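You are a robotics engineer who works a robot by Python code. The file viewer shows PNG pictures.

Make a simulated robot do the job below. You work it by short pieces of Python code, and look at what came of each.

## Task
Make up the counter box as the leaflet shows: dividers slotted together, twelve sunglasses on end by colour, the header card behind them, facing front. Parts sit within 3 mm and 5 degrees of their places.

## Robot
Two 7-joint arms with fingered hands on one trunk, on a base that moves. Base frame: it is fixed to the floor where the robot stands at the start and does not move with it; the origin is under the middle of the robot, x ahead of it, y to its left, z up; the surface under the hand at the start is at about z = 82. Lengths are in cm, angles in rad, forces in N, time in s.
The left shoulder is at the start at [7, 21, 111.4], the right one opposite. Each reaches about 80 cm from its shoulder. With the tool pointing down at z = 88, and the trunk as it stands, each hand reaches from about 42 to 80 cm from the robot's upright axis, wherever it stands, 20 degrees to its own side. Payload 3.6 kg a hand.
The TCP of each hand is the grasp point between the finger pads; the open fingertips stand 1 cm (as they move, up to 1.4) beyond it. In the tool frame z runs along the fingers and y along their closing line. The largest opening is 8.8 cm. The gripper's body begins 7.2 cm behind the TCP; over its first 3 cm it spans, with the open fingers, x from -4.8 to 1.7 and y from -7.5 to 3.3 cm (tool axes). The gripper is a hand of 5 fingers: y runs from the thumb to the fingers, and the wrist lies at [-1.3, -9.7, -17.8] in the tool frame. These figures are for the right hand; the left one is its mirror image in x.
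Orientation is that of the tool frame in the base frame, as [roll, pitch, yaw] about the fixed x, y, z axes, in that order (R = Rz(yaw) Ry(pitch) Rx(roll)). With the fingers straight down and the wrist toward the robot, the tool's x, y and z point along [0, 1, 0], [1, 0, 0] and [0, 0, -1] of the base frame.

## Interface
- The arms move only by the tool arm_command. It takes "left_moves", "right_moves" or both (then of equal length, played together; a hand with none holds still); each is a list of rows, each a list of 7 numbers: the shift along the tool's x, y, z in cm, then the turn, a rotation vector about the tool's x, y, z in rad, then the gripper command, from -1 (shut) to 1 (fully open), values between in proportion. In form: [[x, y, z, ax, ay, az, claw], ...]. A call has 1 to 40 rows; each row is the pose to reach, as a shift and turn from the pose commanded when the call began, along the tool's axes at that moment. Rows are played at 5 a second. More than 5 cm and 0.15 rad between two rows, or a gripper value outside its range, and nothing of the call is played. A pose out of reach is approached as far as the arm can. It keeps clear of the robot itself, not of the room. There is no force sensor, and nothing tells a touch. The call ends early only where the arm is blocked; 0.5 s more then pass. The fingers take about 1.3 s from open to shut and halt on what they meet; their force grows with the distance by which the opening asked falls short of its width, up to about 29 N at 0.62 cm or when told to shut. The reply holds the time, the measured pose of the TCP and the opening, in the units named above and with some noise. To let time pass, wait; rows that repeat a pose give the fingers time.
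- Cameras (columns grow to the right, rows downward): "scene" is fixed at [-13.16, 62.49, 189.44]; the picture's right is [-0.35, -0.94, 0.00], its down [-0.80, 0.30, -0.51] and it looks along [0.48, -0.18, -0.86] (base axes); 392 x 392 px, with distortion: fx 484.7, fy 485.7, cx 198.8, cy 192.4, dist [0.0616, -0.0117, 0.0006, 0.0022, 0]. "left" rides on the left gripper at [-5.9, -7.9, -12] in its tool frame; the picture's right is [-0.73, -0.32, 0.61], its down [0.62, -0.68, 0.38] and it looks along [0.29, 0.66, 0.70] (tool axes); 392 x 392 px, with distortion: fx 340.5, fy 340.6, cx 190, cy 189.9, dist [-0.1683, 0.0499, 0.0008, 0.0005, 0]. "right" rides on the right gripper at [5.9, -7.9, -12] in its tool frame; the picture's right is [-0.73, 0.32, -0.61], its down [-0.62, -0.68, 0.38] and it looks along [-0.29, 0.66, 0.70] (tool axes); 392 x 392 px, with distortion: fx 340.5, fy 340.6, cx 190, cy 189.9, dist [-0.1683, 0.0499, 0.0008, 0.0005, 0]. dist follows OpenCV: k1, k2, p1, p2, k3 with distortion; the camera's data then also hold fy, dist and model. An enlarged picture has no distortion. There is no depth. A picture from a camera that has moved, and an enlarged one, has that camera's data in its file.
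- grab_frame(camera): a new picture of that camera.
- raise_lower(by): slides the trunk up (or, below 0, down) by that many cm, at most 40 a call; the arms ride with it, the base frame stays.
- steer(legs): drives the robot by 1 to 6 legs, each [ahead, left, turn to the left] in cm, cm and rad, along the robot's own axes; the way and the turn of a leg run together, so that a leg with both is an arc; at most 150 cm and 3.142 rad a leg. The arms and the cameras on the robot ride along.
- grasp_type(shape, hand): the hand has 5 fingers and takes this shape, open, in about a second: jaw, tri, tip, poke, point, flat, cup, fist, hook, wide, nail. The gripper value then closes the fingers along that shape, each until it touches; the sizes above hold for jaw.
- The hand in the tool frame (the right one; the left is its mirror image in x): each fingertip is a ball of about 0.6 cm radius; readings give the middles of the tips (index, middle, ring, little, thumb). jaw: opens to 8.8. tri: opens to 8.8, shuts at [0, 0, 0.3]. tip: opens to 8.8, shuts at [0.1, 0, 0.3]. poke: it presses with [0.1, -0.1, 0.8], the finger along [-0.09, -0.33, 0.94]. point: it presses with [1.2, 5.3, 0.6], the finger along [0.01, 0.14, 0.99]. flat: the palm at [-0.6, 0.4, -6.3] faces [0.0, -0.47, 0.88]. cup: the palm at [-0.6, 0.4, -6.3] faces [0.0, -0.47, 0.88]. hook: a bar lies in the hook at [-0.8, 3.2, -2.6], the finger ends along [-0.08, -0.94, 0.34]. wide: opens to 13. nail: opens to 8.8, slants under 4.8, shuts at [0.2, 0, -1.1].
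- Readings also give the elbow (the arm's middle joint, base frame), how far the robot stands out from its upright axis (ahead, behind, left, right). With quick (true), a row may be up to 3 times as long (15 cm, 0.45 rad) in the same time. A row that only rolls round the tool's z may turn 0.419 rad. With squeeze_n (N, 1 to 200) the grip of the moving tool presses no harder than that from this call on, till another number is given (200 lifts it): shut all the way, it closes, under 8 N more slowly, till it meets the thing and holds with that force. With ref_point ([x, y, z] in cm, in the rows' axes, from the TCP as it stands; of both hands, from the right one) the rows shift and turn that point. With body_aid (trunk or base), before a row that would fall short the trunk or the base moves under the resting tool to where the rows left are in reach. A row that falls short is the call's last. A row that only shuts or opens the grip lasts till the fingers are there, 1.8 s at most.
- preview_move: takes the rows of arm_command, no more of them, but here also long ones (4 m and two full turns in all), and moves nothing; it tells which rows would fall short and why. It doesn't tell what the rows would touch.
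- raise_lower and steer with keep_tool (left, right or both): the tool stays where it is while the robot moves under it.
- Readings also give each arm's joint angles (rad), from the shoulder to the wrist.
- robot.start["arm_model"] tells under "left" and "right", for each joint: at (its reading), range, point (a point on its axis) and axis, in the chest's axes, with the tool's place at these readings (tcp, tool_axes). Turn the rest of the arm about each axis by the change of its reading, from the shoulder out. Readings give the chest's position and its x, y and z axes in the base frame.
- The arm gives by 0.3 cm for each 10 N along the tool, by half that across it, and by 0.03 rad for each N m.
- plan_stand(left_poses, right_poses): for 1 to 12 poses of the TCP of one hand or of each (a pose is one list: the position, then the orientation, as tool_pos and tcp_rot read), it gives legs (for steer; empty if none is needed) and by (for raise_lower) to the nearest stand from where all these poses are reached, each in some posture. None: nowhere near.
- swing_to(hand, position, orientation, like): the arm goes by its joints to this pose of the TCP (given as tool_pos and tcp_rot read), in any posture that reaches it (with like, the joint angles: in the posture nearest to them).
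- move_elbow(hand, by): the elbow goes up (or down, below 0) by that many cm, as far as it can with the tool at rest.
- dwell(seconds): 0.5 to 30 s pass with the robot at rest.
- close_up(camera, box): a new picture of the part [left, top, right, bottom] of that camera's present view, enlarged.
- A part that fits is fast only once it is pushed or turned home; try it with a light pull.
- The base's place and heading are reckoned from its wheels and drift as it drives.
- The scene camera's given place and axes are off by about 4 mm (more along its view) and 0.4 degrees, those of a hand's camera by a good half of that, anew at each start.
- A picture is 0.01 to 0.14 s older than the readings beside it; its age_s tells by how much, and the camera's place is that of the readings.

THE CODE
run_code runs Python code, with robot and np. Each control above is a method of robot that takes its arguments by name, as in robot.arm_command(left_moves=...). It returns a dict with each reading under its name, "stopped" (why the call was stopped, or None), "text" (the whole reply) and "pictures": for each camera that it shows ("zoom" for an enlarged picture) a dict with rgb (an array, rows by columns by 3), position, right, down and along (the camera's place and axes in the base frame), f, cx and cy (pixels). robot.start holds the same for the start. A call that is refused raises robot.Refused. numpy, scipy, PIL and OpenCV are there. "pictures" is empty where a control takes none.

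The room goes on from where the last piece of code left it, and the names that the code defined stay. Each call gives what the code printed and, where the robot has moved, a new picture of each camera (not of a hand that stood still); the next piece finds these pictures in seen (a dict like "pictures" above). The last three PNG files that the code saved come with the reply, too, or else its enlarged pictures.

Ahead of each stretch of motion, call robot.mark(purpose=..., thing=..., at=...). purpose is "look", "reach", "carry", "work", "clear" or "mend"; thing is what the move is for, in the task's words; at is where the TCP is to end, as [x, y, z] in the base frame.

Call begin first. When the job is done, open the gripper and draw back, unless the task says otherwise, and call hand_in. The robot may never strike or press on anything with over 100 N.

Request:
begin()

```text
The code runs in /workdir/runs/start0.
clock: 0.0
left_tool_pos: [34.35, 45.37, 117.91]
left_tcp_rot: [-3.139, 0.001, 1.573]
left_width: 8.78
left_shape: jaw
left_fingertips: [[-0.5, 4.89, 0.13], [0.88, 4.97, 0.3], [2.36, 5.02, -0.03], [3.61, 4.79, -1.57], [-0.01, -5.01, 0.17]]
left_joint angles: [0.888, 2.007, -0.293, 1.909, 1.965, -1.41, 0.188]
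left_elbow: [-0.65, 48.99, 121.59]
right_tool_pos: [47.21, 4.76, 113.31]
right_tcp_rot: [3.141, -0.001, 1.57]
right_width: 8.76
right_shape: jaw
right_fingertips: [[0.53, 4.91, 0.15], [-0.91, 4.99, 0.22], [-2.26, 4.99, 0.04], [-3.63, 4.79, -1.54], [0.06, -5.03, 0.09]]
right_joint angles: [2.3, 0.225, -1.738, 1.714, 1.63, -1.41, 1.478]
right_elbow: [30.24, -24.82, 131.31]
trunk travel left (down, up): [-65.0, 29.0]
robot x, y, heading: [-0.01, -0.1, -0.003]
stands out: [53.5, 26.7, 56.2, 30.6]
chest position: [0.19, 0.18, 111.42]
chest axes: [[1.0, 0.0, -0.0017], [0.0, 1.0, -0.0017], [0.0017, 0.0017, 1.0]]
at 0 s; pictures: scene, right, left
```

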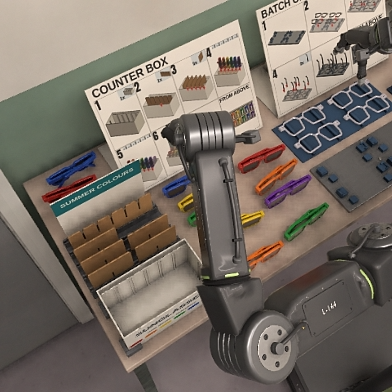

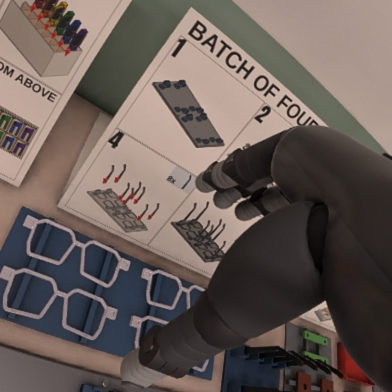

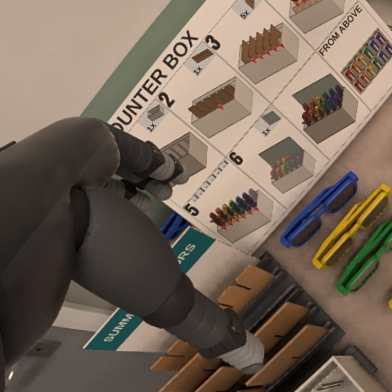

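```python
from PIL import Image
print(robot.start.keys())
for k,v in robot.start['pictures'].items():
    print(k, {a:b for a,b in v.items() if a!='rgb'})
def cu(cam, box, name=None):
    r=robot.close_up(camera=cam, box=box)
    p=r['pictures']['zoom']
    if name: Image.fromarray(p['rgb']).save(name)
    return p
p=cu('scene',[70,20,270,220],'a.png'); print(p['rgb'].shape,{a:b for a,b in p.items() if a!='rgb'})
p=cu('left',[130,0,392,262],'b.png')
p=cu('scene',[30,140,250,360],'c.png')
print(robot.start['arm_model'])
```

```text
dict_keys(['stopped', 'text', 'clock', 'left_tool_pos', 'left_tcp_rot', 'left_width', 'left_shape', 'left_fingertips', 'left_joint angles', 'left_elbow', 'right_tool_pos', 'right_tcp_rot', 'right_width', 'right_shape', 'right_fingertips', 'right_joint angles', 'right_elbow', 'trunk travel left (down, up)', 'robot x, y, heading', 'stands out', 'chest position', 'chest axes', 'pictures', 'arm_model'])
scene {'position': array([-13.16,  62.49, 189.44]), 'right': array([-0.3548, -0.935 ,  0.    ]), 'down': array([-0.8016,  0.3042, -0.5146]), 'along': array([ 0.4812, -0.1826, -0.8574]), 'f': 484.7, 'cx': 198.8, 'cy': 192.4, 'fy': 485.7, 'dist': array([ 0.0616, -0.0117,  0.0006,  0.0022,  0.    ]), 'model': 'radial', 'age_s': 0.108}
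right {'position': array([ 39.22,  10.61, 125.27]), 'right': array([ 0.322 , -0.7259,  0.6077]), 'down': array([-0.6816, -0.6233, -0.3834]), 'along': array([ 0.6572, -0.2908, -0.6954]), 'f': 340.5, 'cx': 190.0, 'cy': 189.9, 'fy': 340.6, 'dist': array([-0.1683,  0.0499,  0.0008,  0.0005,  0.    ]), 'model': 'radial', 'age_s': 0.025}
left {'position': array([ 26.52,  39.47, 129.9 ]), 'right': array([-0.3241, -0.727 , -0.6053]), 'down': array([-0.6807,  0.6236, -0.3844]), 'along': array([ 0.6569,  0.2875, -0.697 ]), 'f': 340.5, 'cx': 190.0, 'cy': 189.9, 'fy': 340.6, 'dist': array([-0.1683,  0.0499,  0.0008,  0.0005,  0.    ]), 'model': 'radial', 'age_s': 0.049}
(392, 392, 3) {'position': array([-13.16,  62.49, 189.44]), 'right': array([-0.3548, -0.935 ,  0.    ]), 'down': array([-0.8016,  0.3042, -0.5146]), 'along': array([ 0.4812, -0.1826, -0.8574]), 'f': 952.4, 'cx': 252.4, 'cy': 336.7, 'age_s': 0.108}
{'left': {'at': [0.88785, 2.00748, -0.29234, 1.90922, 1.96542, -1.41058, 0.18937], 'range': [[-1.15192, 2.96706], [-0.40143, 2.56563], [-2.56563, 2.56563], [0.03491, 2.51327], [-2.86234, 2.86234], [-1.41372, 1.41372], [-3.00197, 3.00197]], 'point': [[6.81, 14.05, 0.05], [6.81, 20.84, 0.06], [3.79, 29.18, 2.53], [-0.92, 48.98, 9.96], [7.06, 49.85, 15.52], [24.27, 46.15, 24.59], [27.59, 46.15, 20.2]], 'axis': [[0.0, -1.0, -0.0017], [0.6298, -0.0013, 0.7768], [0.3285, -0.9057, -0.2678], [0.4925, 0.4062, -0.7697], [-0.8693, 0.1867, -0.4577], [-0.1503, -0.9819, -0.115], [-0.6035, -0.001, 0.7974]], 'slides': [False, False, False, False, False, False, False], 'tcp': [34.0, 44.91, 6.82], 'tool_axes': [[0.0003, 1.0, 0.0014], [1.0, -0.0003, 0.0021], [0.0021, 0.0014, -1.0]]}, 'right': {'at': [2.29982, 0.22602, -1.73922, 1.71444, 1.62961, -1.41023, 1.47847], 'range': [[-1.15192, 2.96706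], [-0.40143, 2.56563], [-2.56563, 2.56563], [0.03491, 2.51327], [-2.86234, 2.86234], [-1.41372, 1.41372], [-3.00197, 3.00197]], 'point': [[6.81, -14.42, 0.0], [6.81, -21.21, -0.01], [13.49, -23.29, 5.97], [29.88, -25.32, 20.0], [33.67, -16.41, 21.24], [37.02, 3.06, 19.87], [40.35, 3.07, 15.49]], 'axis': [[0.0, -1.0, -0.0017], [0.6674, 0.0012, -0.7447], [0.7258, -0.2251, 0.6501], [-0.63, 0.162, 0.7595], [0.1695, 0.9831, -0.0691], [0.7936, -0.0946, 0.6011], [0.604, 0.0024, -0.797]], 'slides': [False, False, False, False, False, False, False], 'tcp': [46.76, 4.37, 2.12], 'tool_axes': [[0.0005, 1.0, 0.0034], [1.0, -0.0005, 0.0027], [0.0027, 0.0034, -1.0]]}}
at 0 s; pictures: a.png, b.png, c.png
```

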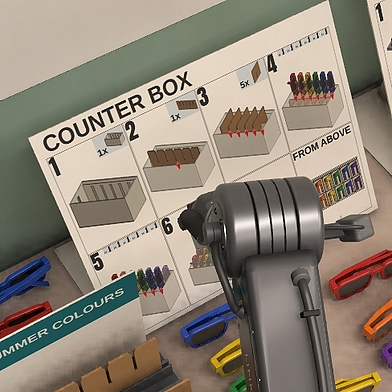

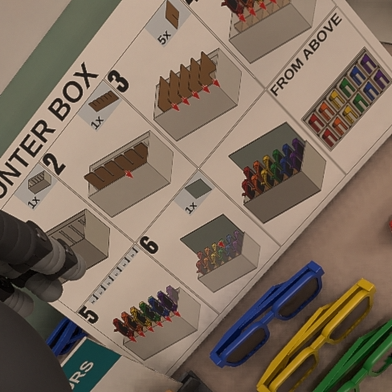

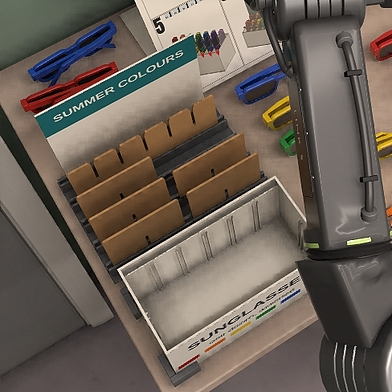

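```python
import cv2
def cus(cam, boxes, name, scale=2, cols=2):
    ims=[]
    for b in boxes:
        p=cu(cam,b)
        ims.append(cv2.resize(p['rgb'],None,fx=scale,fy=scale,interpolation=cv2.INTER_CUBIC))
    while len(ims)%cols: ims.append(np.zeros_like(ims[0]))
    rows=[np.hstack(ims[i:i+cols]) for i in range(0,len(ims),cols)]
    Image.fromarray(np.vstack(rows)).save(name)
cus('left',[[326,22,392,88+0],[326,36,392,102],[275,70,355,150],[240,120,320,200]],'a.png',1.5)
cus('left',[[180,165,265,250],[175,65,260,150],[225,15,310,100],[270,0,350,80]],'b.png',1.5)
cus('scene',[[190,25,260,95],[205,85,271,151],[150,40,220,110],[85,70,165,150]],'c.png',1.5)
```

```text
at 0 s; pictures: a.png, b.png, c.png
```

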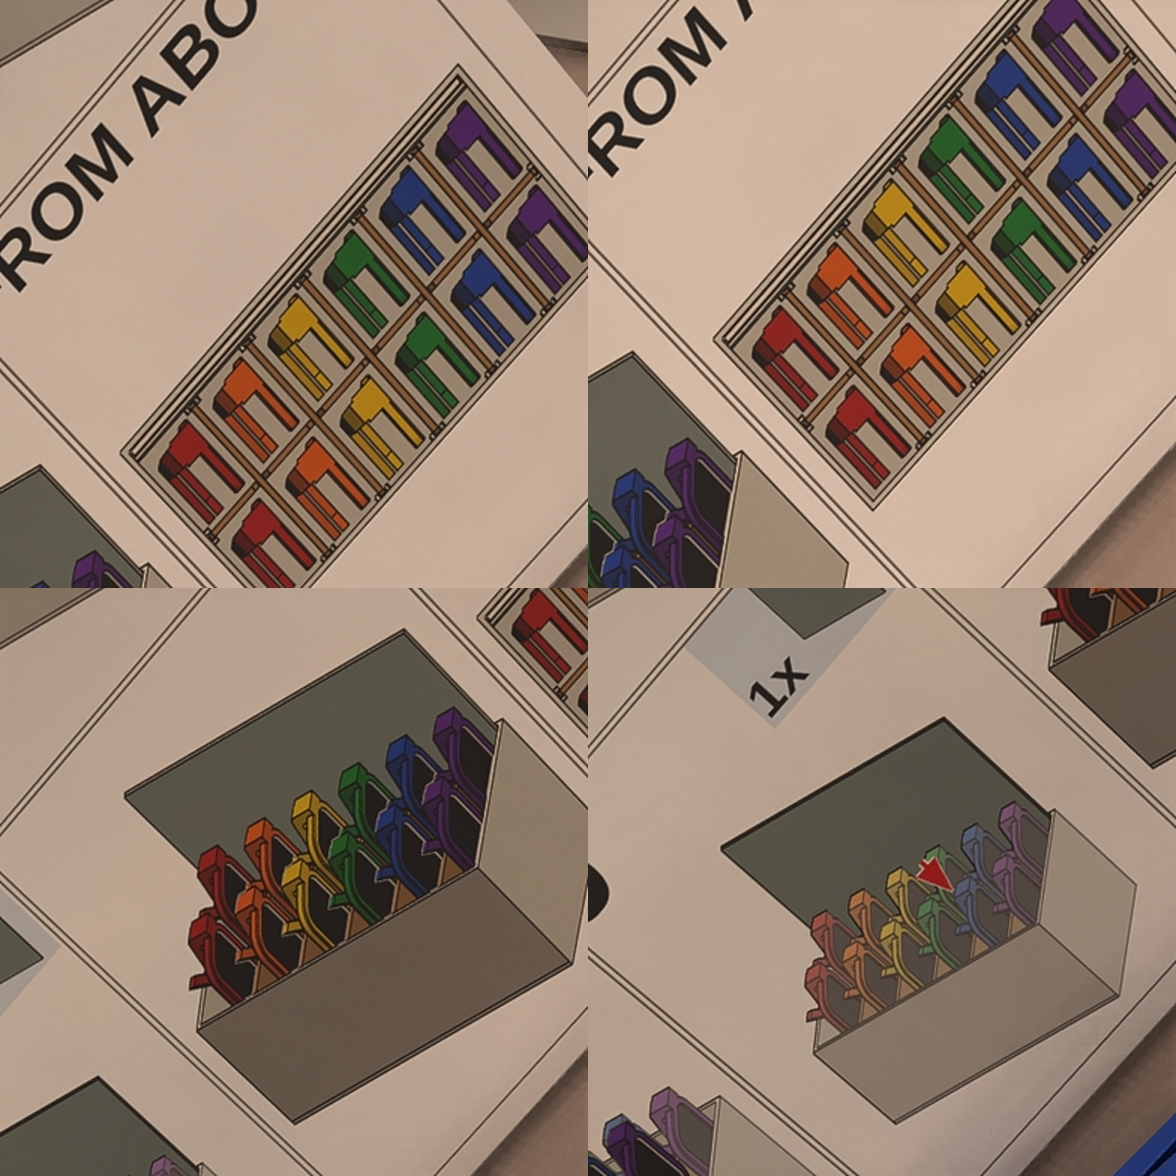

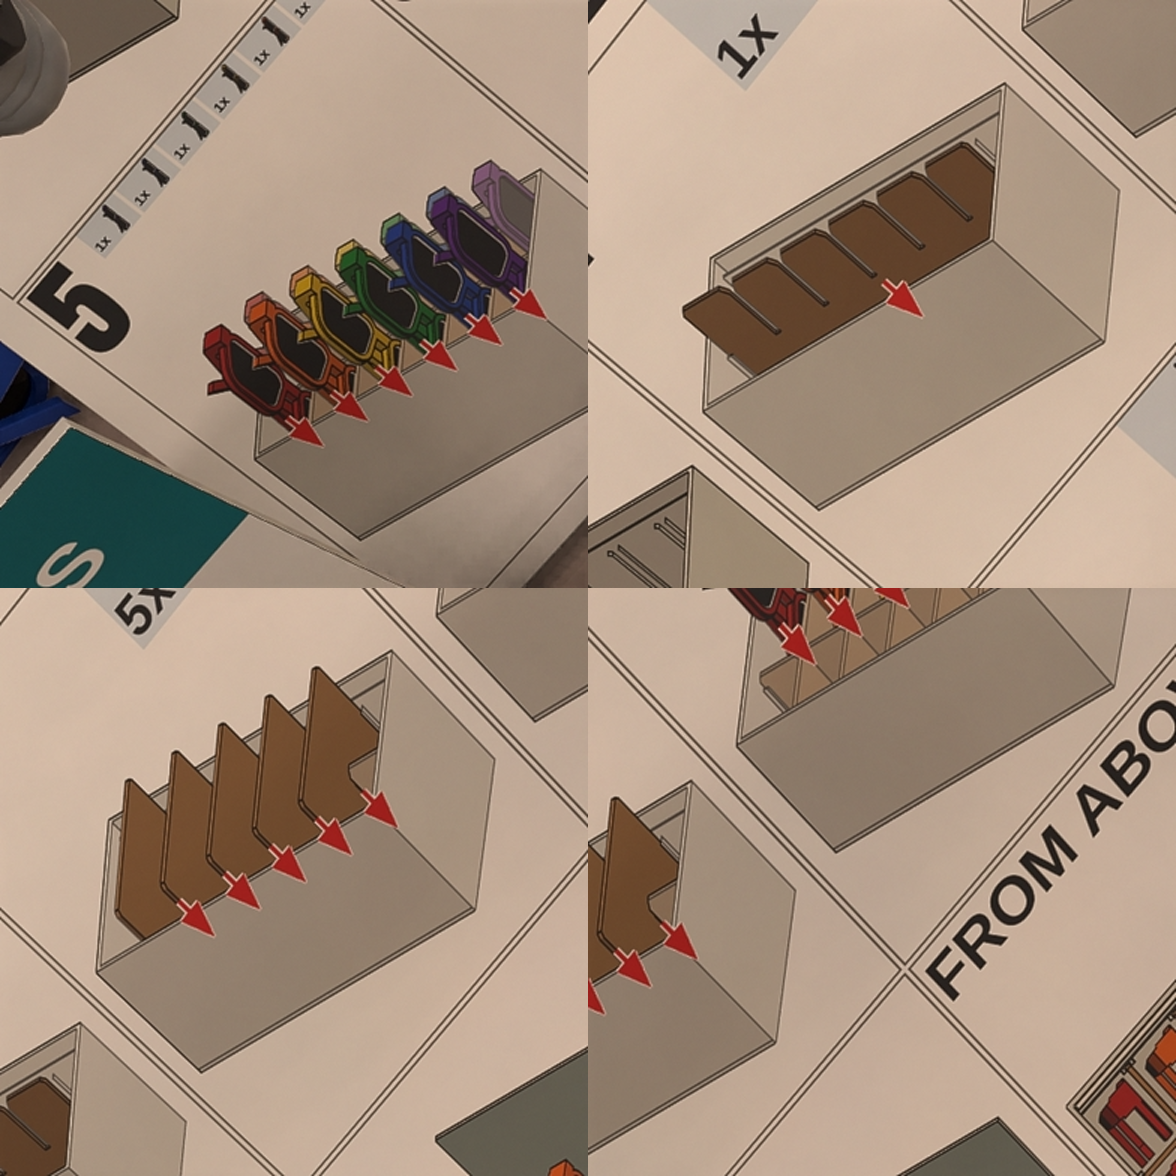

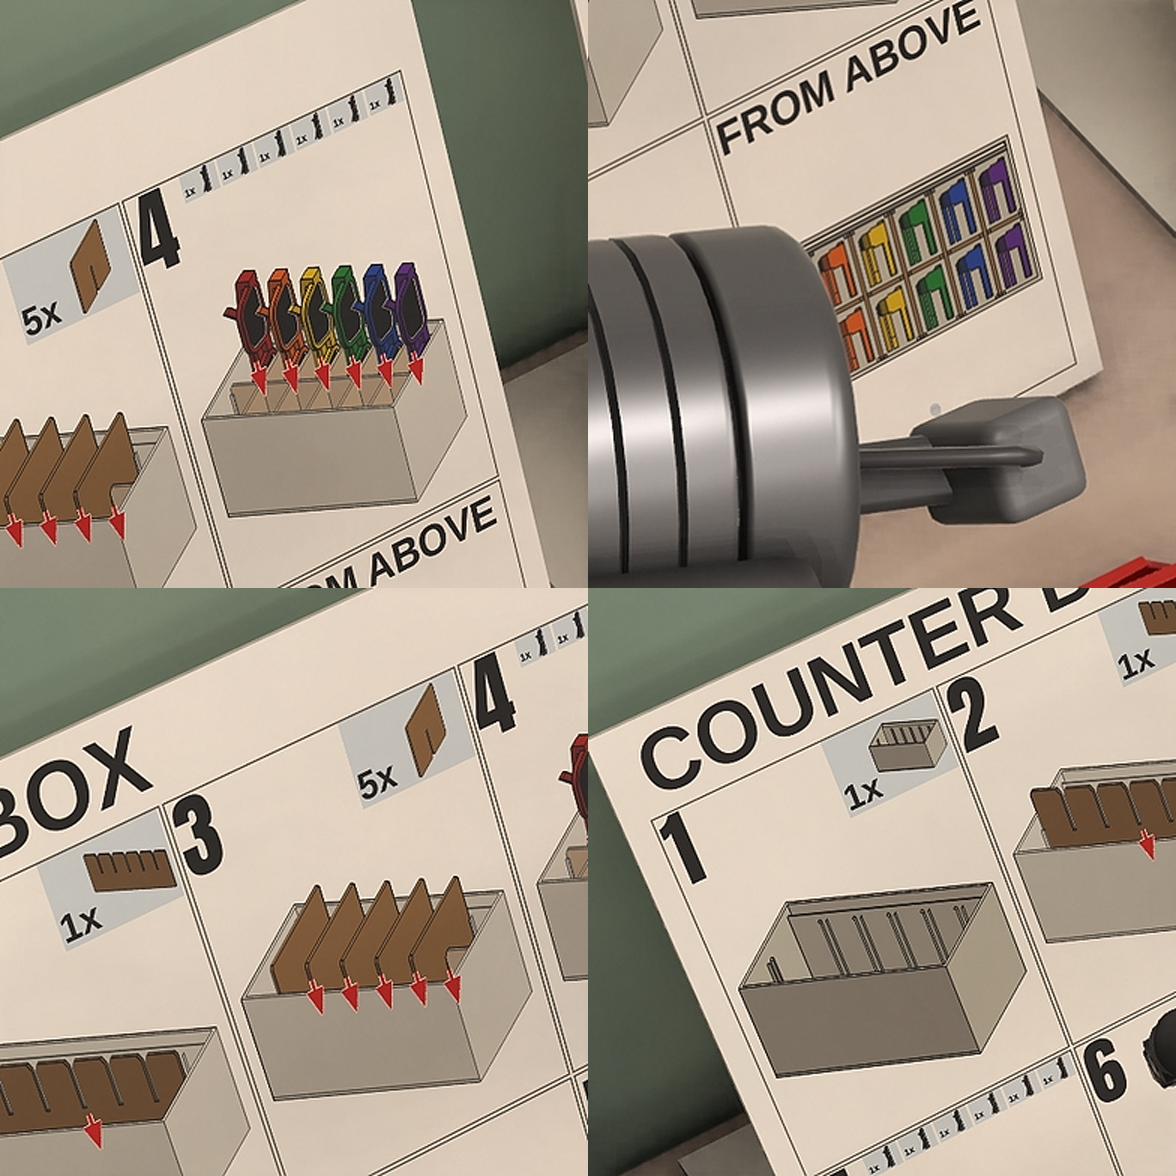

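```python
cus('scene',[[90,230,170,310],[150,225,230,305],[95,285,175,365],[145,270,225,350]],'a.png',1.5)
cus('scene',[[45,160,155,270],[90,185,190,285],[30,140,110,220],[150,165,230,245]],'b.png',1.5)
cus('scene',[[230,135,310,215],[260,165,340,245],[225,195,305,275],[220,120,360,280-20]],'c.png',1.5)
```

```text
at 0 s; pictures: a.png, b.png, c.png
```

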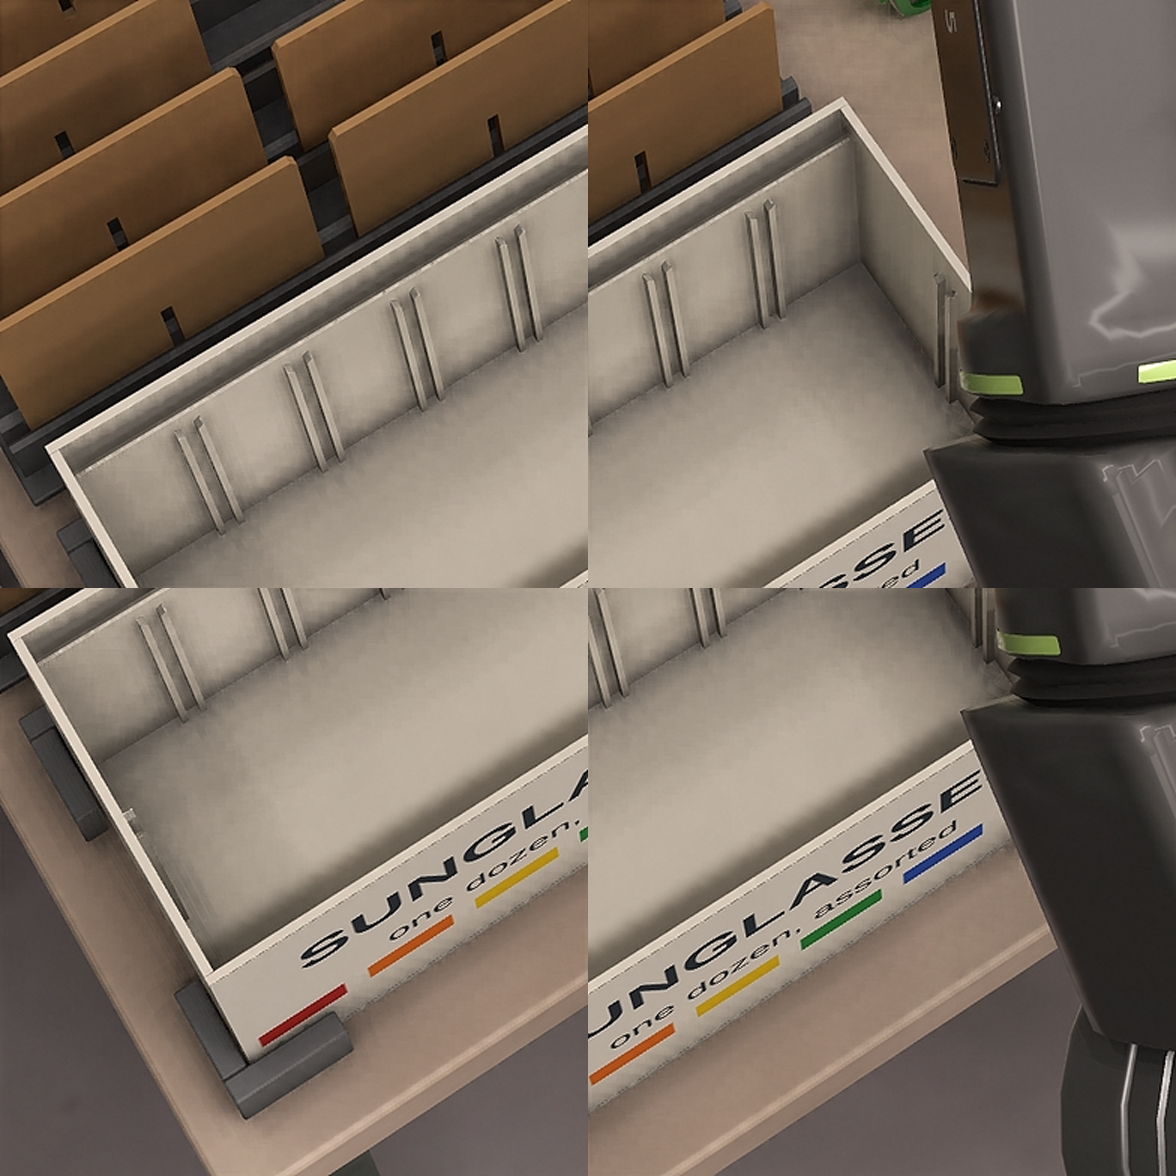

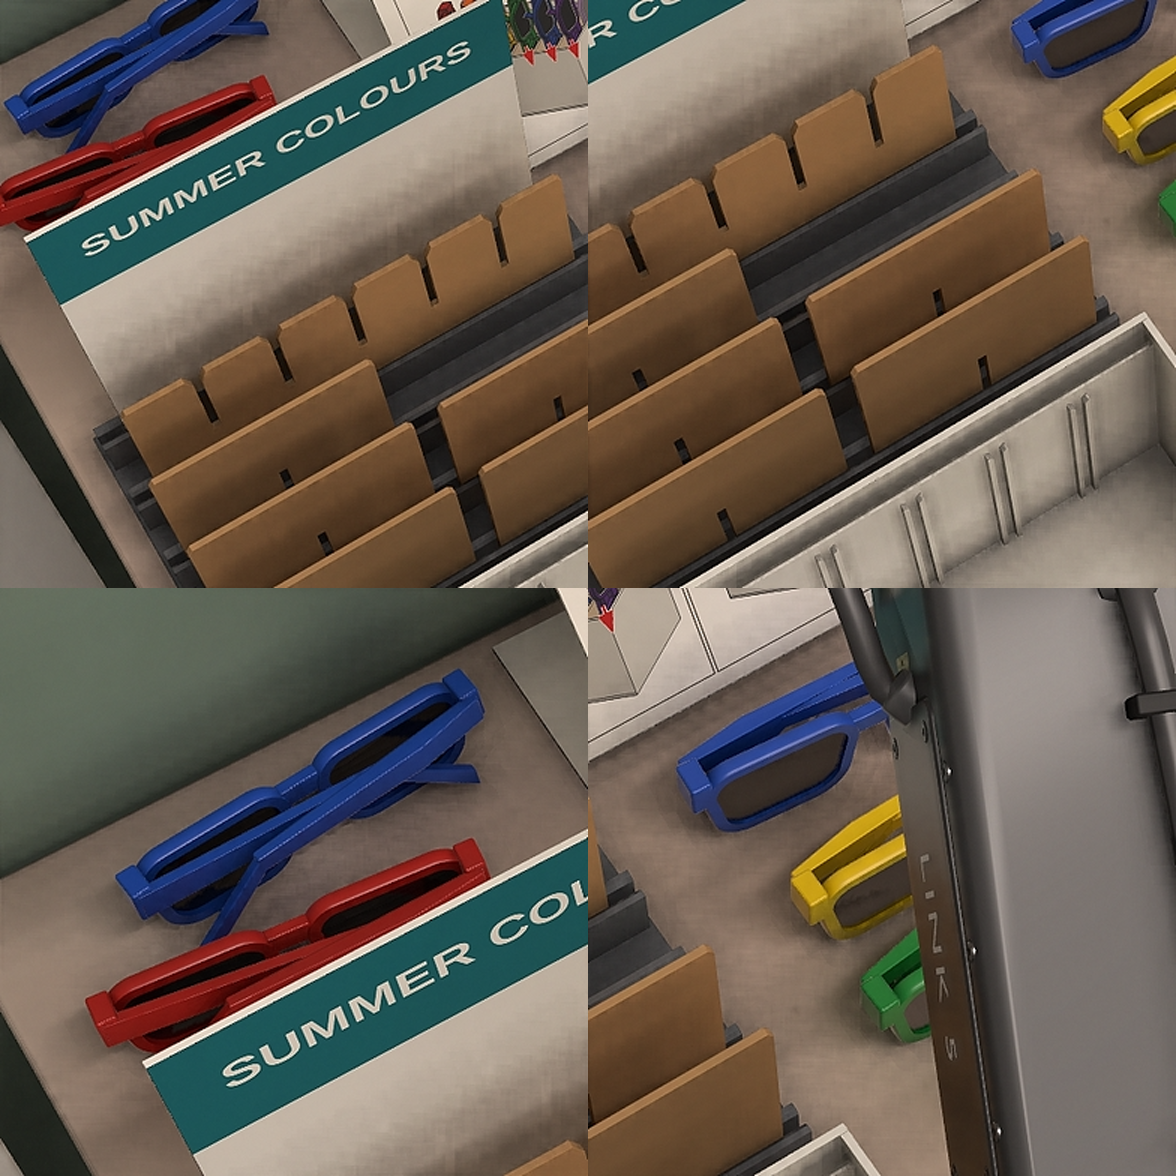

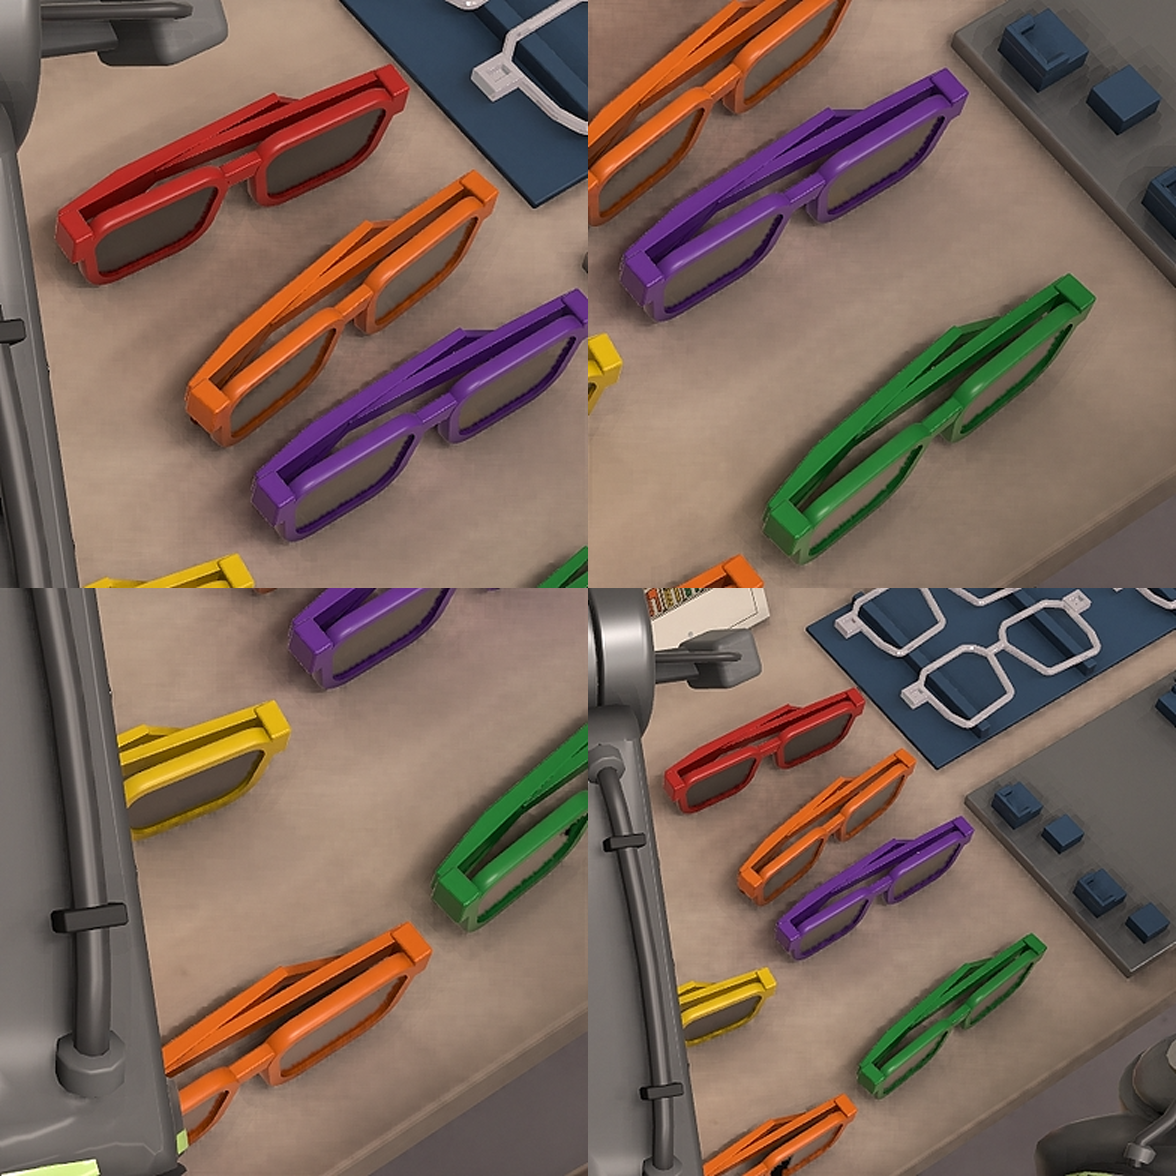

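```python
from scipy.spatial.transform import Rotation as Rot
np.set_printoptions(precision=2,suppress=True,linewidth=150)
def camR(p):
    R=np.array([p['right'],p['down'],p['along']],float)
    U,_,Vt=np.linalg.svd(R); return U@Vt
def proj(p,P):
    P=np.atleast_2d(np.array(P,float))
    c=(P-np.array(p['position']))@camR(p).T
    x=c[:,0]/c[:,2]; y=c[:,1]/c[:,2]
    if p.get('dist') is not None:
        k1,k2,p1,p2,k3=p['dist']; r2=x*x+y*y; s=1+k1*r2+k2*r2*r2+k3*r2**3
        x,y=x*s+2*p1*x*y+p2*(r2+2*x*x), y*s+p1*(r2+2*y*y)+2*p2*x*y
    return np.stack([p['f']*x+p['cx'],p.get('fy',p['f'])*y+p['cy']],1)
def ray(p,uv):
    x=(uv[0]-p['cx'])/p['f']; y=(uv[1]-p['cy'])/p.get('fy',p['f'])
    if p.get('dist') is not None:
        x,y=cv2.undistortPoints(np.array([[[x,y]]],float),np.eye(3),np.array(p['dist']))[0,0]
    d=camR(p).T@np.array([x,y,1.]); return np.array(p['position'],float),d/np.linalg.norm(d)
def onz(p,uv,z):
    o,d=ray(p,uv); return o+d*(z-o[2])/d[2]
def tri(*obs):
    A=np.zeros((3,3)); b=np.zeros(3); rs=[ray(p,uv) for p,uv in obs]
    for o,d in rs:
        M=np.eye(3)-np.outer(d,d); A+=M; b+=M@o
    P=np.linalg.solve(A,b)
    return P,[round(float(np.linalg.norm(np.cross(P-o,d))),3) for o,d in rs]
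def tiles(cam,box,step):
    out=[]
    for v in np.arange(box[1],box[3],step-6):
        for u in np.arange(box[0],box[2],step-6):
            u0=min(u,392-step); v0=min(v,392-step)
            out.append(cu(cam,[int(u0),int(v0),int(u0+step),int(v0+step)]))
    return out
def ortho(ps,xr,yr,z,res=20,grid=5):
    xs=np.arange(xr[1],xr[0],-1/res); ys=np.arange(yr[1],yr[0],-1/res)
    X,Y=np.meshgrid(xs,ys,indexing='ij'); P=np.stack([X.ravel(),Y.ravel(),np.full(X.size,z)],1)
    out=np.zeros(X.shape+(3,),np.uint8)
    for p in ps:
        uv=proj(p,P).astype(np.float32); u=uv[:,0].reshape(X.shape); v=uv[:,1].reshape(X.shape)
        m=(u>1)&(u<390)&(v>1)&(v<390)
        im=cv2.remap(p['rgb'],u,v,cv2.INTER_LINEAR); out[m]=im[m]
    if grid:
        for x in np.arange(np.ceil(xr[0]/grid)*grid,xr[1],grid):
            r=int(round((xr[1]-x)*res)); cv2.line(out,(0,r),(12,r),(255,255,0),1); cv2.putText(out,'%g'%x,(14,r+4),0,0.4,(255,255,0),1)
            for y in np.arange(np.ceil(yr[0]/grid)*grid,yr[1],grid):
                c=int(round((yr[1]-y)*res)); cv2.drawMarker(out,(c,r),(0,255,255),cv2.MARKER_CROSS,5,1)
        for y in np.arange(np.ceil(yr[0]/grid)*grid,yr[1],grid):
            c=int(round((yr[1]-y)*res)); cv2.putText(out,'%g'%y,(c-8,14),0,0.4,(255,255,0),1)
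    return out
T0=tiles('scene',[0,100,392,392],98)
Image.fromarray(ortho(T0,[10,80],[-10,85],82,res=13)).save('a.png')
L0=tiles('left',[80,190,392,392],98)
Image.fromarray(ortho(L0,[20,80],[20,85],82,res=13)).save('b.png')
```

```text
at 0 s; pictures: a.png, b.png
```

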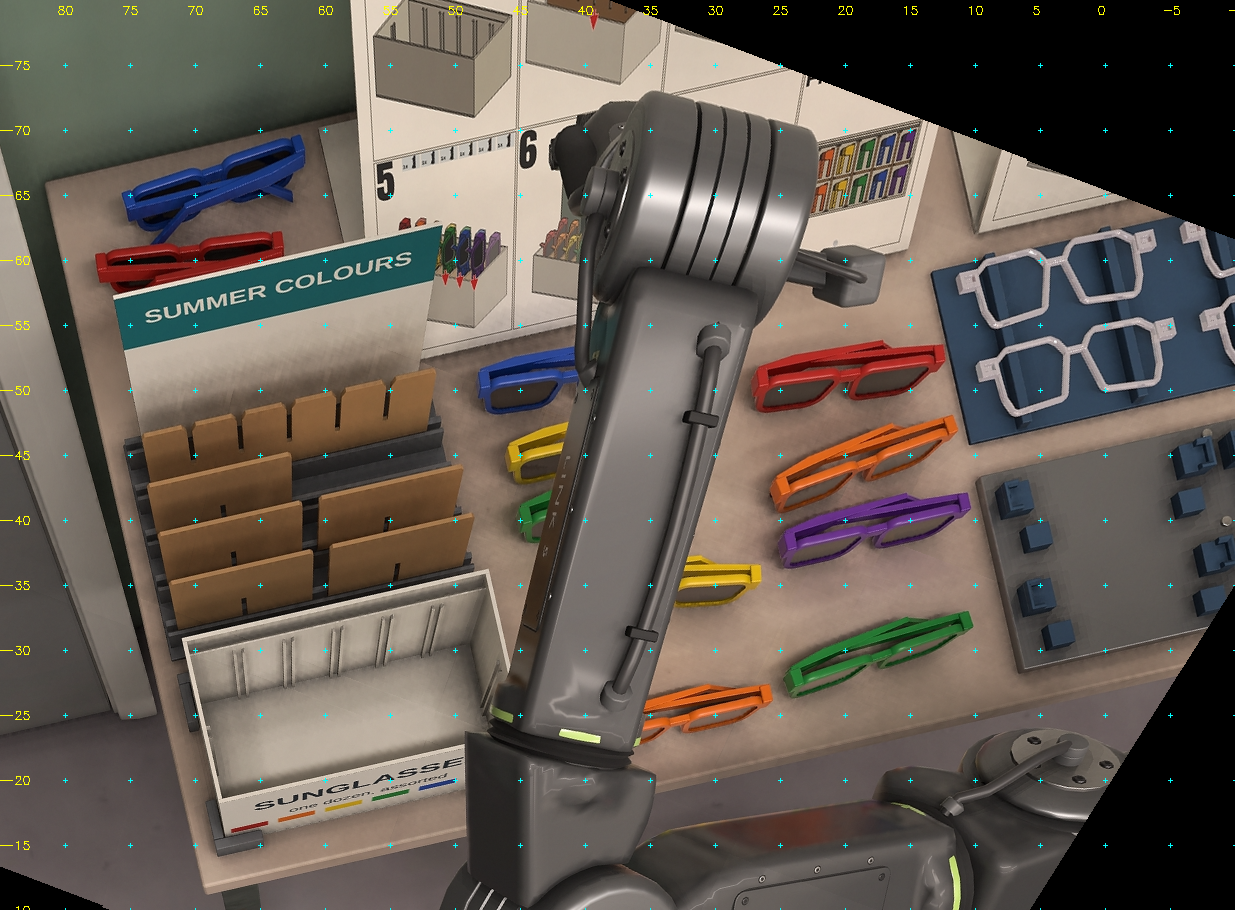

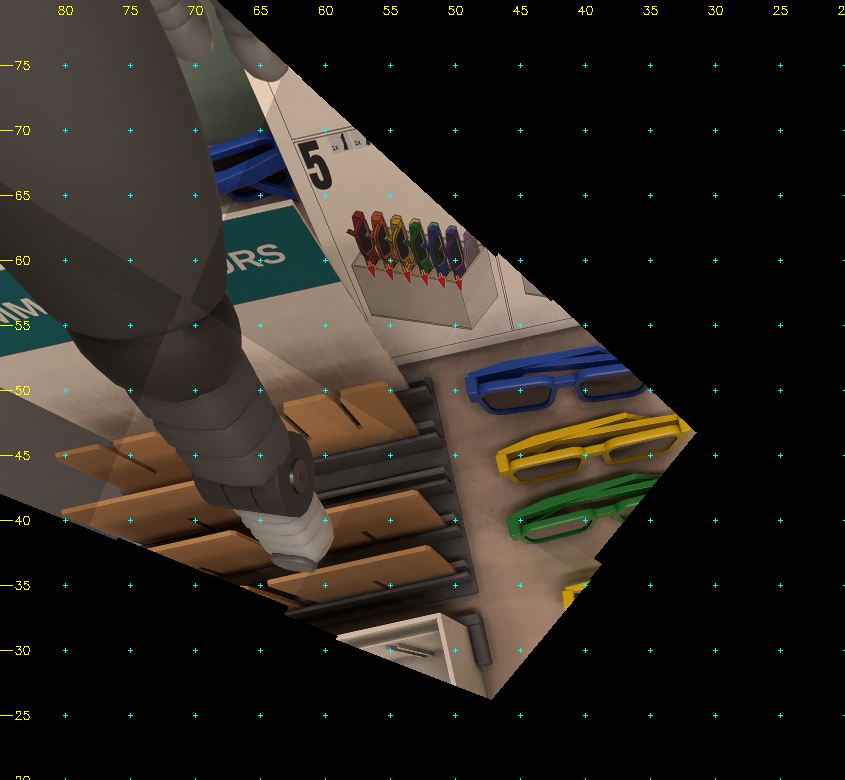

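```python
Z={}
def show(items,name,scale=2,cols=2):
    ims=[]
    for key,cam,b in items:
        p=cu(cam,b); Z[key]=p
        im=cv2.resize(p['rgb'],None,fx=scale,fy=scale,interpolation=cv2.INTER_CUBIC)
        cv2.putText(im,key,(4,14),0,0.5,(255,255,0),1)
        ims.append(im)
    while len(ims)%cols: ims.append(np.zeros_like(ims[0]))
    Image.fromarray(np.vstack([np.hstack(ims[i:i+cols]) for i in range(0,len(ims),cols)])).save(name)
    Z['_lay',name]=([k for k,_,_ in items],scale,cols)
def px(name,u,v):
    keys,scale,cols=Z['_lay',name]; w=int(round(392*scale))
    i=int(v//w)*cols+int(u//w)
    return Z[keys[i]],((u%w+0.5)/scale-0.5,(v%w+0.5)/scale-0.5)
show([('l1','left',[300,320,372,392]),('l2','left',[240,245,340,345]),('s1','scene',[140,195,206,261]),('s2','scene',[105,150,175,220])],'a.png',1.5)
show([('l3','left',[270,160,392,282]),('l4','left',[160,215,240,295]),('r1','right',[0,200,192,392]),('l5','left',[140,280,252,392])],'b.png',1.5)
```

```text
at 0 s; pictures: a.png, b.png
```

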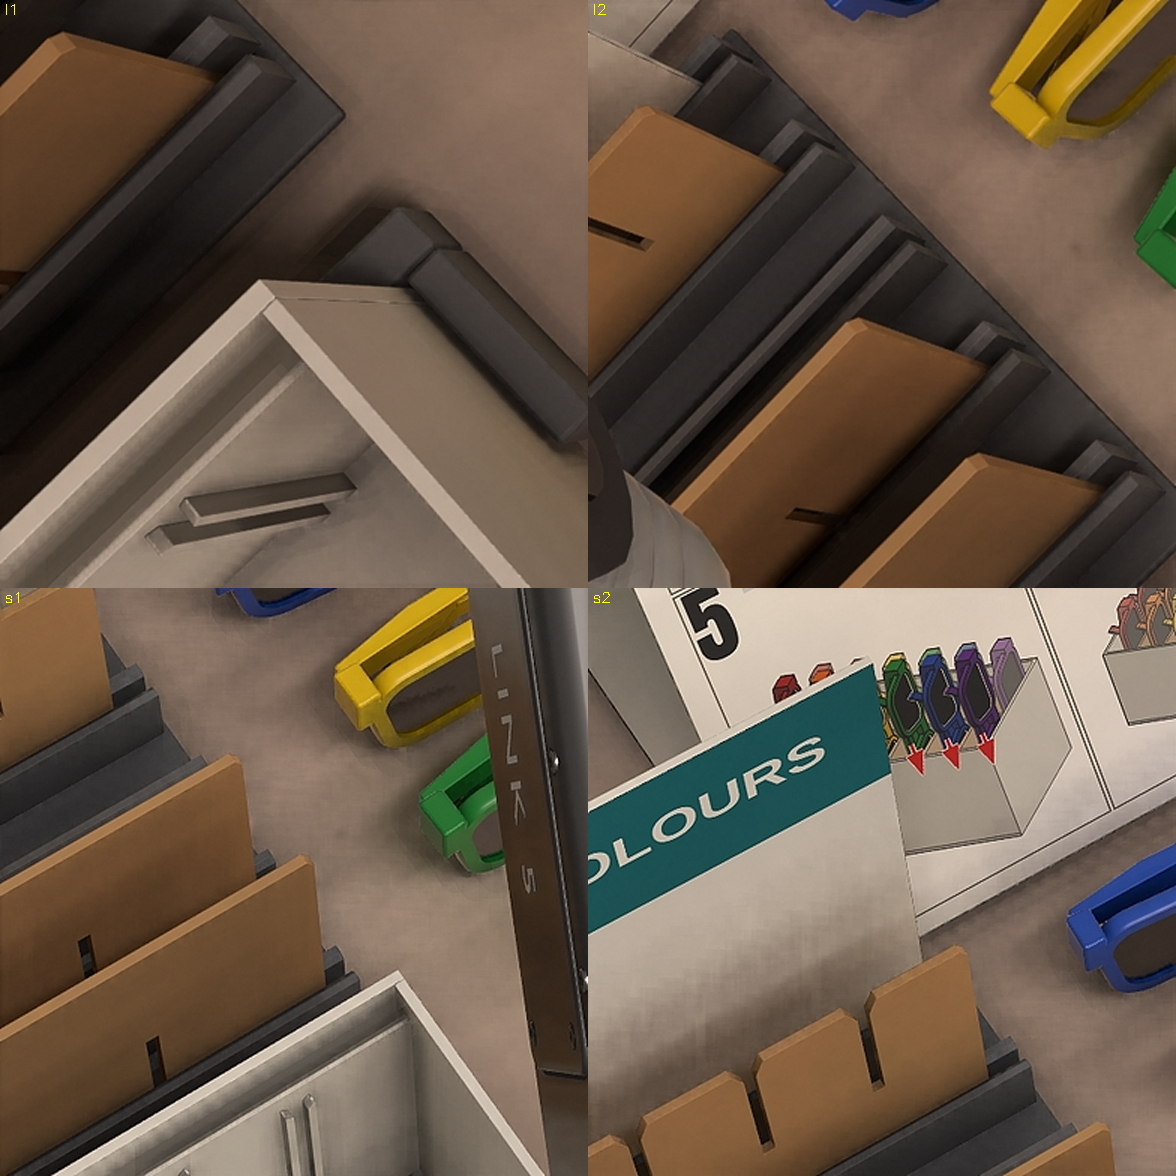

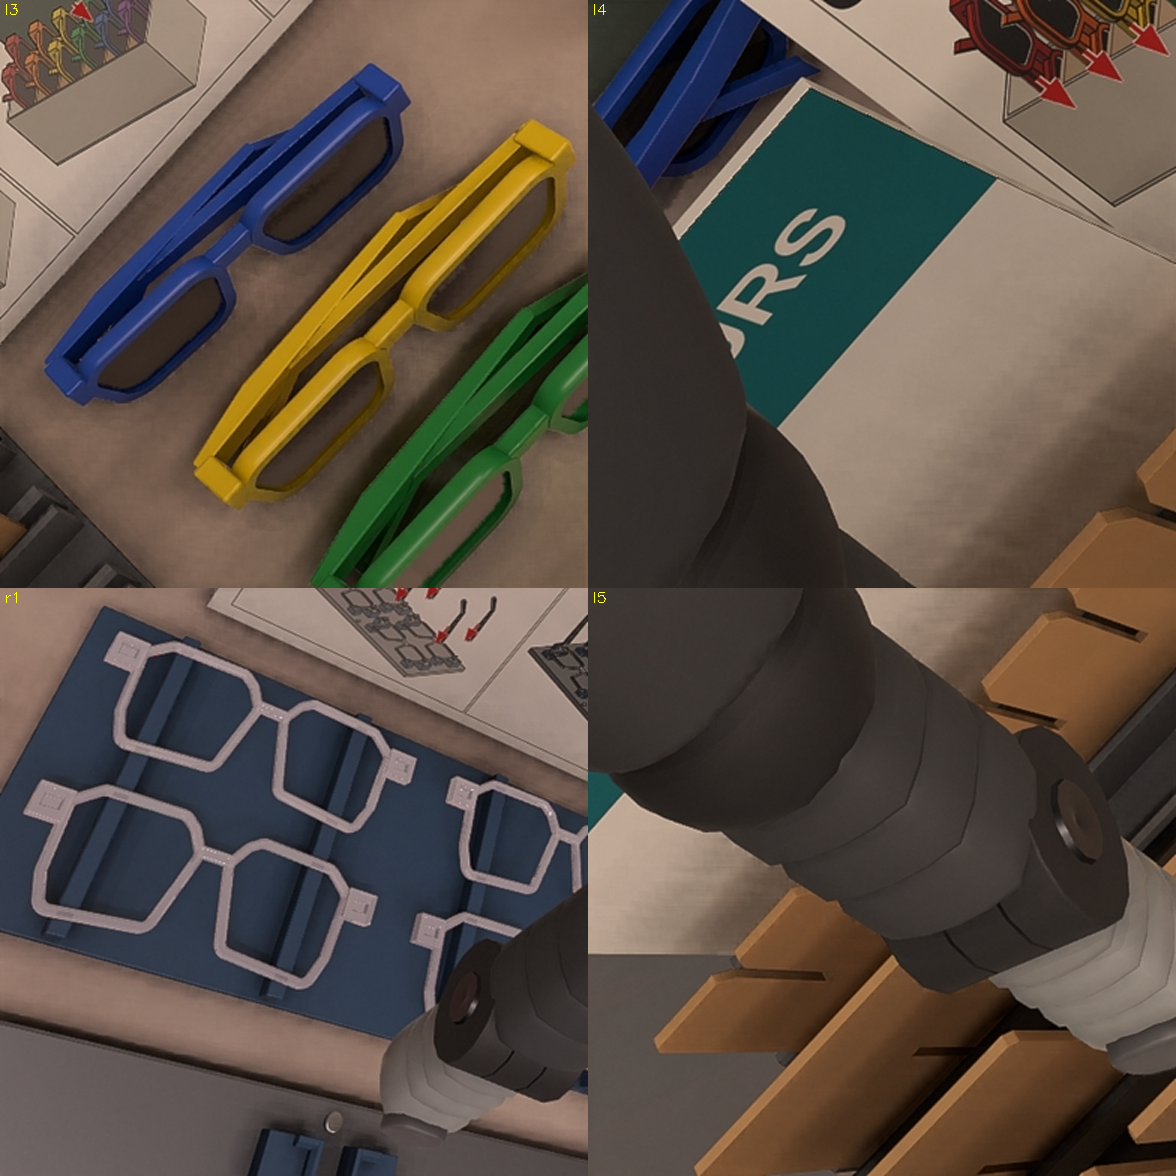

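```python
print('box BR top',tri(px('a.png',260,280),px('a.png',398,970)))
print('box BR floor in',tri(px('a.png',398,415),px('a.png',418,1147)))
print('rib top',tri(px('a.png',190,510),px('a.png',310,1099)))
print('short front R',tri(px('a.png',60,33),px('a.png',305,855)))
print('short 2 R',tri(px('a.png',855,319),px('a.png',235,756)))
print('long R',tri(px('a.png',645,107),px('a.png',958,947)))
print('card TR',tri(px('b.png',808,80),px('a.png',872,659)))
print('yellow hinge',tri(px('b.png',215,478),px('a.png',356,686)))
print('blue hinge',tri(px('b.png',65,378),px('a.png',1085,926)))
# arm model
AM=robot.start['arm_model']
def fk(side,q):
    m=AM[side]; R=np.eye(3); t=np.zeros(3); pts=[];axs=[]
    for i in range(7):
        a=np.array(m['axis'][i]);a=a/np.linalg.norm(a); p=np.array(m['point'][i])
        pts.append(R@p+t); axs.append(R@a)
        Ri=Rot.from_rotvec(a*(q[i]-m['at'][i])).as_matrix()
        t=t+R@(p-Ri@p); R=R@Ri
    return R@np.array(m['tcp'])+t, R@np.array(m['tool_axes']).T, np.array(pts), np.array(axs)
for s in ['left','right']:
    p,R,pts,axs=fk(s,np.zeros(7)); print(s,p,'\n',R,'\n',pts,'\n',axs)
```

```text
box BR top (array([31.62, 48.79, 91.96]), [0.069, 0.069])
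box BR floor in (array([29.78, 49.34, 85.68]), [0.217, 0.217])
rib top (array([29.76, 51.84, 90.44]), [0.063, 0.063])
short front R (array([35.98, 49.76, 90.9 ]), [0.086, 0.086])
short 2 R (array([39.4 , 50.53, 90.87]), [0.041, 0.041])
long R (array([46.33, 52.52, 90.64]), [0.058, 0.058])
card TR (array([ 48.97,  53.06, 101.6 ]), [0.018, 0.018])
yellow hinge (array([43.31, 46.  , 85.24]), [0.039, 0.039])
blue hinge (array([48.86, 48.18, 85.21]), [0.146, 0.146])
left [  3.98  19.69 -79.79] 
 [[ 0.   0.8 -0.6]
 [ 1.   0.   0. ]
 [ 0.  -0.6 -0.8]] 
 [[  6.81  14.05   0.05]
 [  6.81  20.84   0.06]
 [  6.83  20.85  -9.15]
 [  9.77  20.88 -30.61]
 [  6.87  20.9  -39.94]
 [  6.91  20.92 -59.74]
 [  6.92  20.93 -65.24]] 
 [[ 0. -1. -0.]
 [ 1.  0.  0.]
 [-0. -0.  1.]
 [-0. -1. -0.]
 [-0. -0.  1.]
 [-0. -1. -0.]
 [-0. -0.  1.]]
right [  3.98 -19.82 -79.84] 
 [[ 0.   0.8 -0.6]
 [ 1.   0.   0. ]
 [ 0.  -0.6 -0.8]] 
 [[  6.81 -14.42   0.  ]
 [  6.81 -21.21  -0.01]
 [  6.82 -21.2   -9.22]
 [  9.78 -21.16 -30.68]
 [  6.88 -21.14 -40.01]
 [  6.92 -21.1  -59.81]
 [  6.92 -21.1  -65.31]] 
 [[ 0. -1. -0.]
 [-1. -0. -0.]
 [ 0.  0. -1.]
 [-0. -1. -0.]
 [ 0.  0. -1.]
 [-0. -1. -0.]
 [ 0.  0. -1.]]
at 0 s; pictures: none, as the robot has not moved
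```

```python
import time
show([('s3','scene',[88,262,154,328]),('s4','scene',[108,300,174,366]),('s5','scene',[150,230,216,296]),('s6','scene',[55,220,121,286])],'a.png',1.5)
show([('s7','scene',[95,160,315,380]),('s8','scene',[0,60,160,220]),('s9','scene',[0,150,242,392]),('s10','scene',[200,192,392,384])],'b.png',1.5)
```

```text
at 0 s; pictures: a.png, b.png
```

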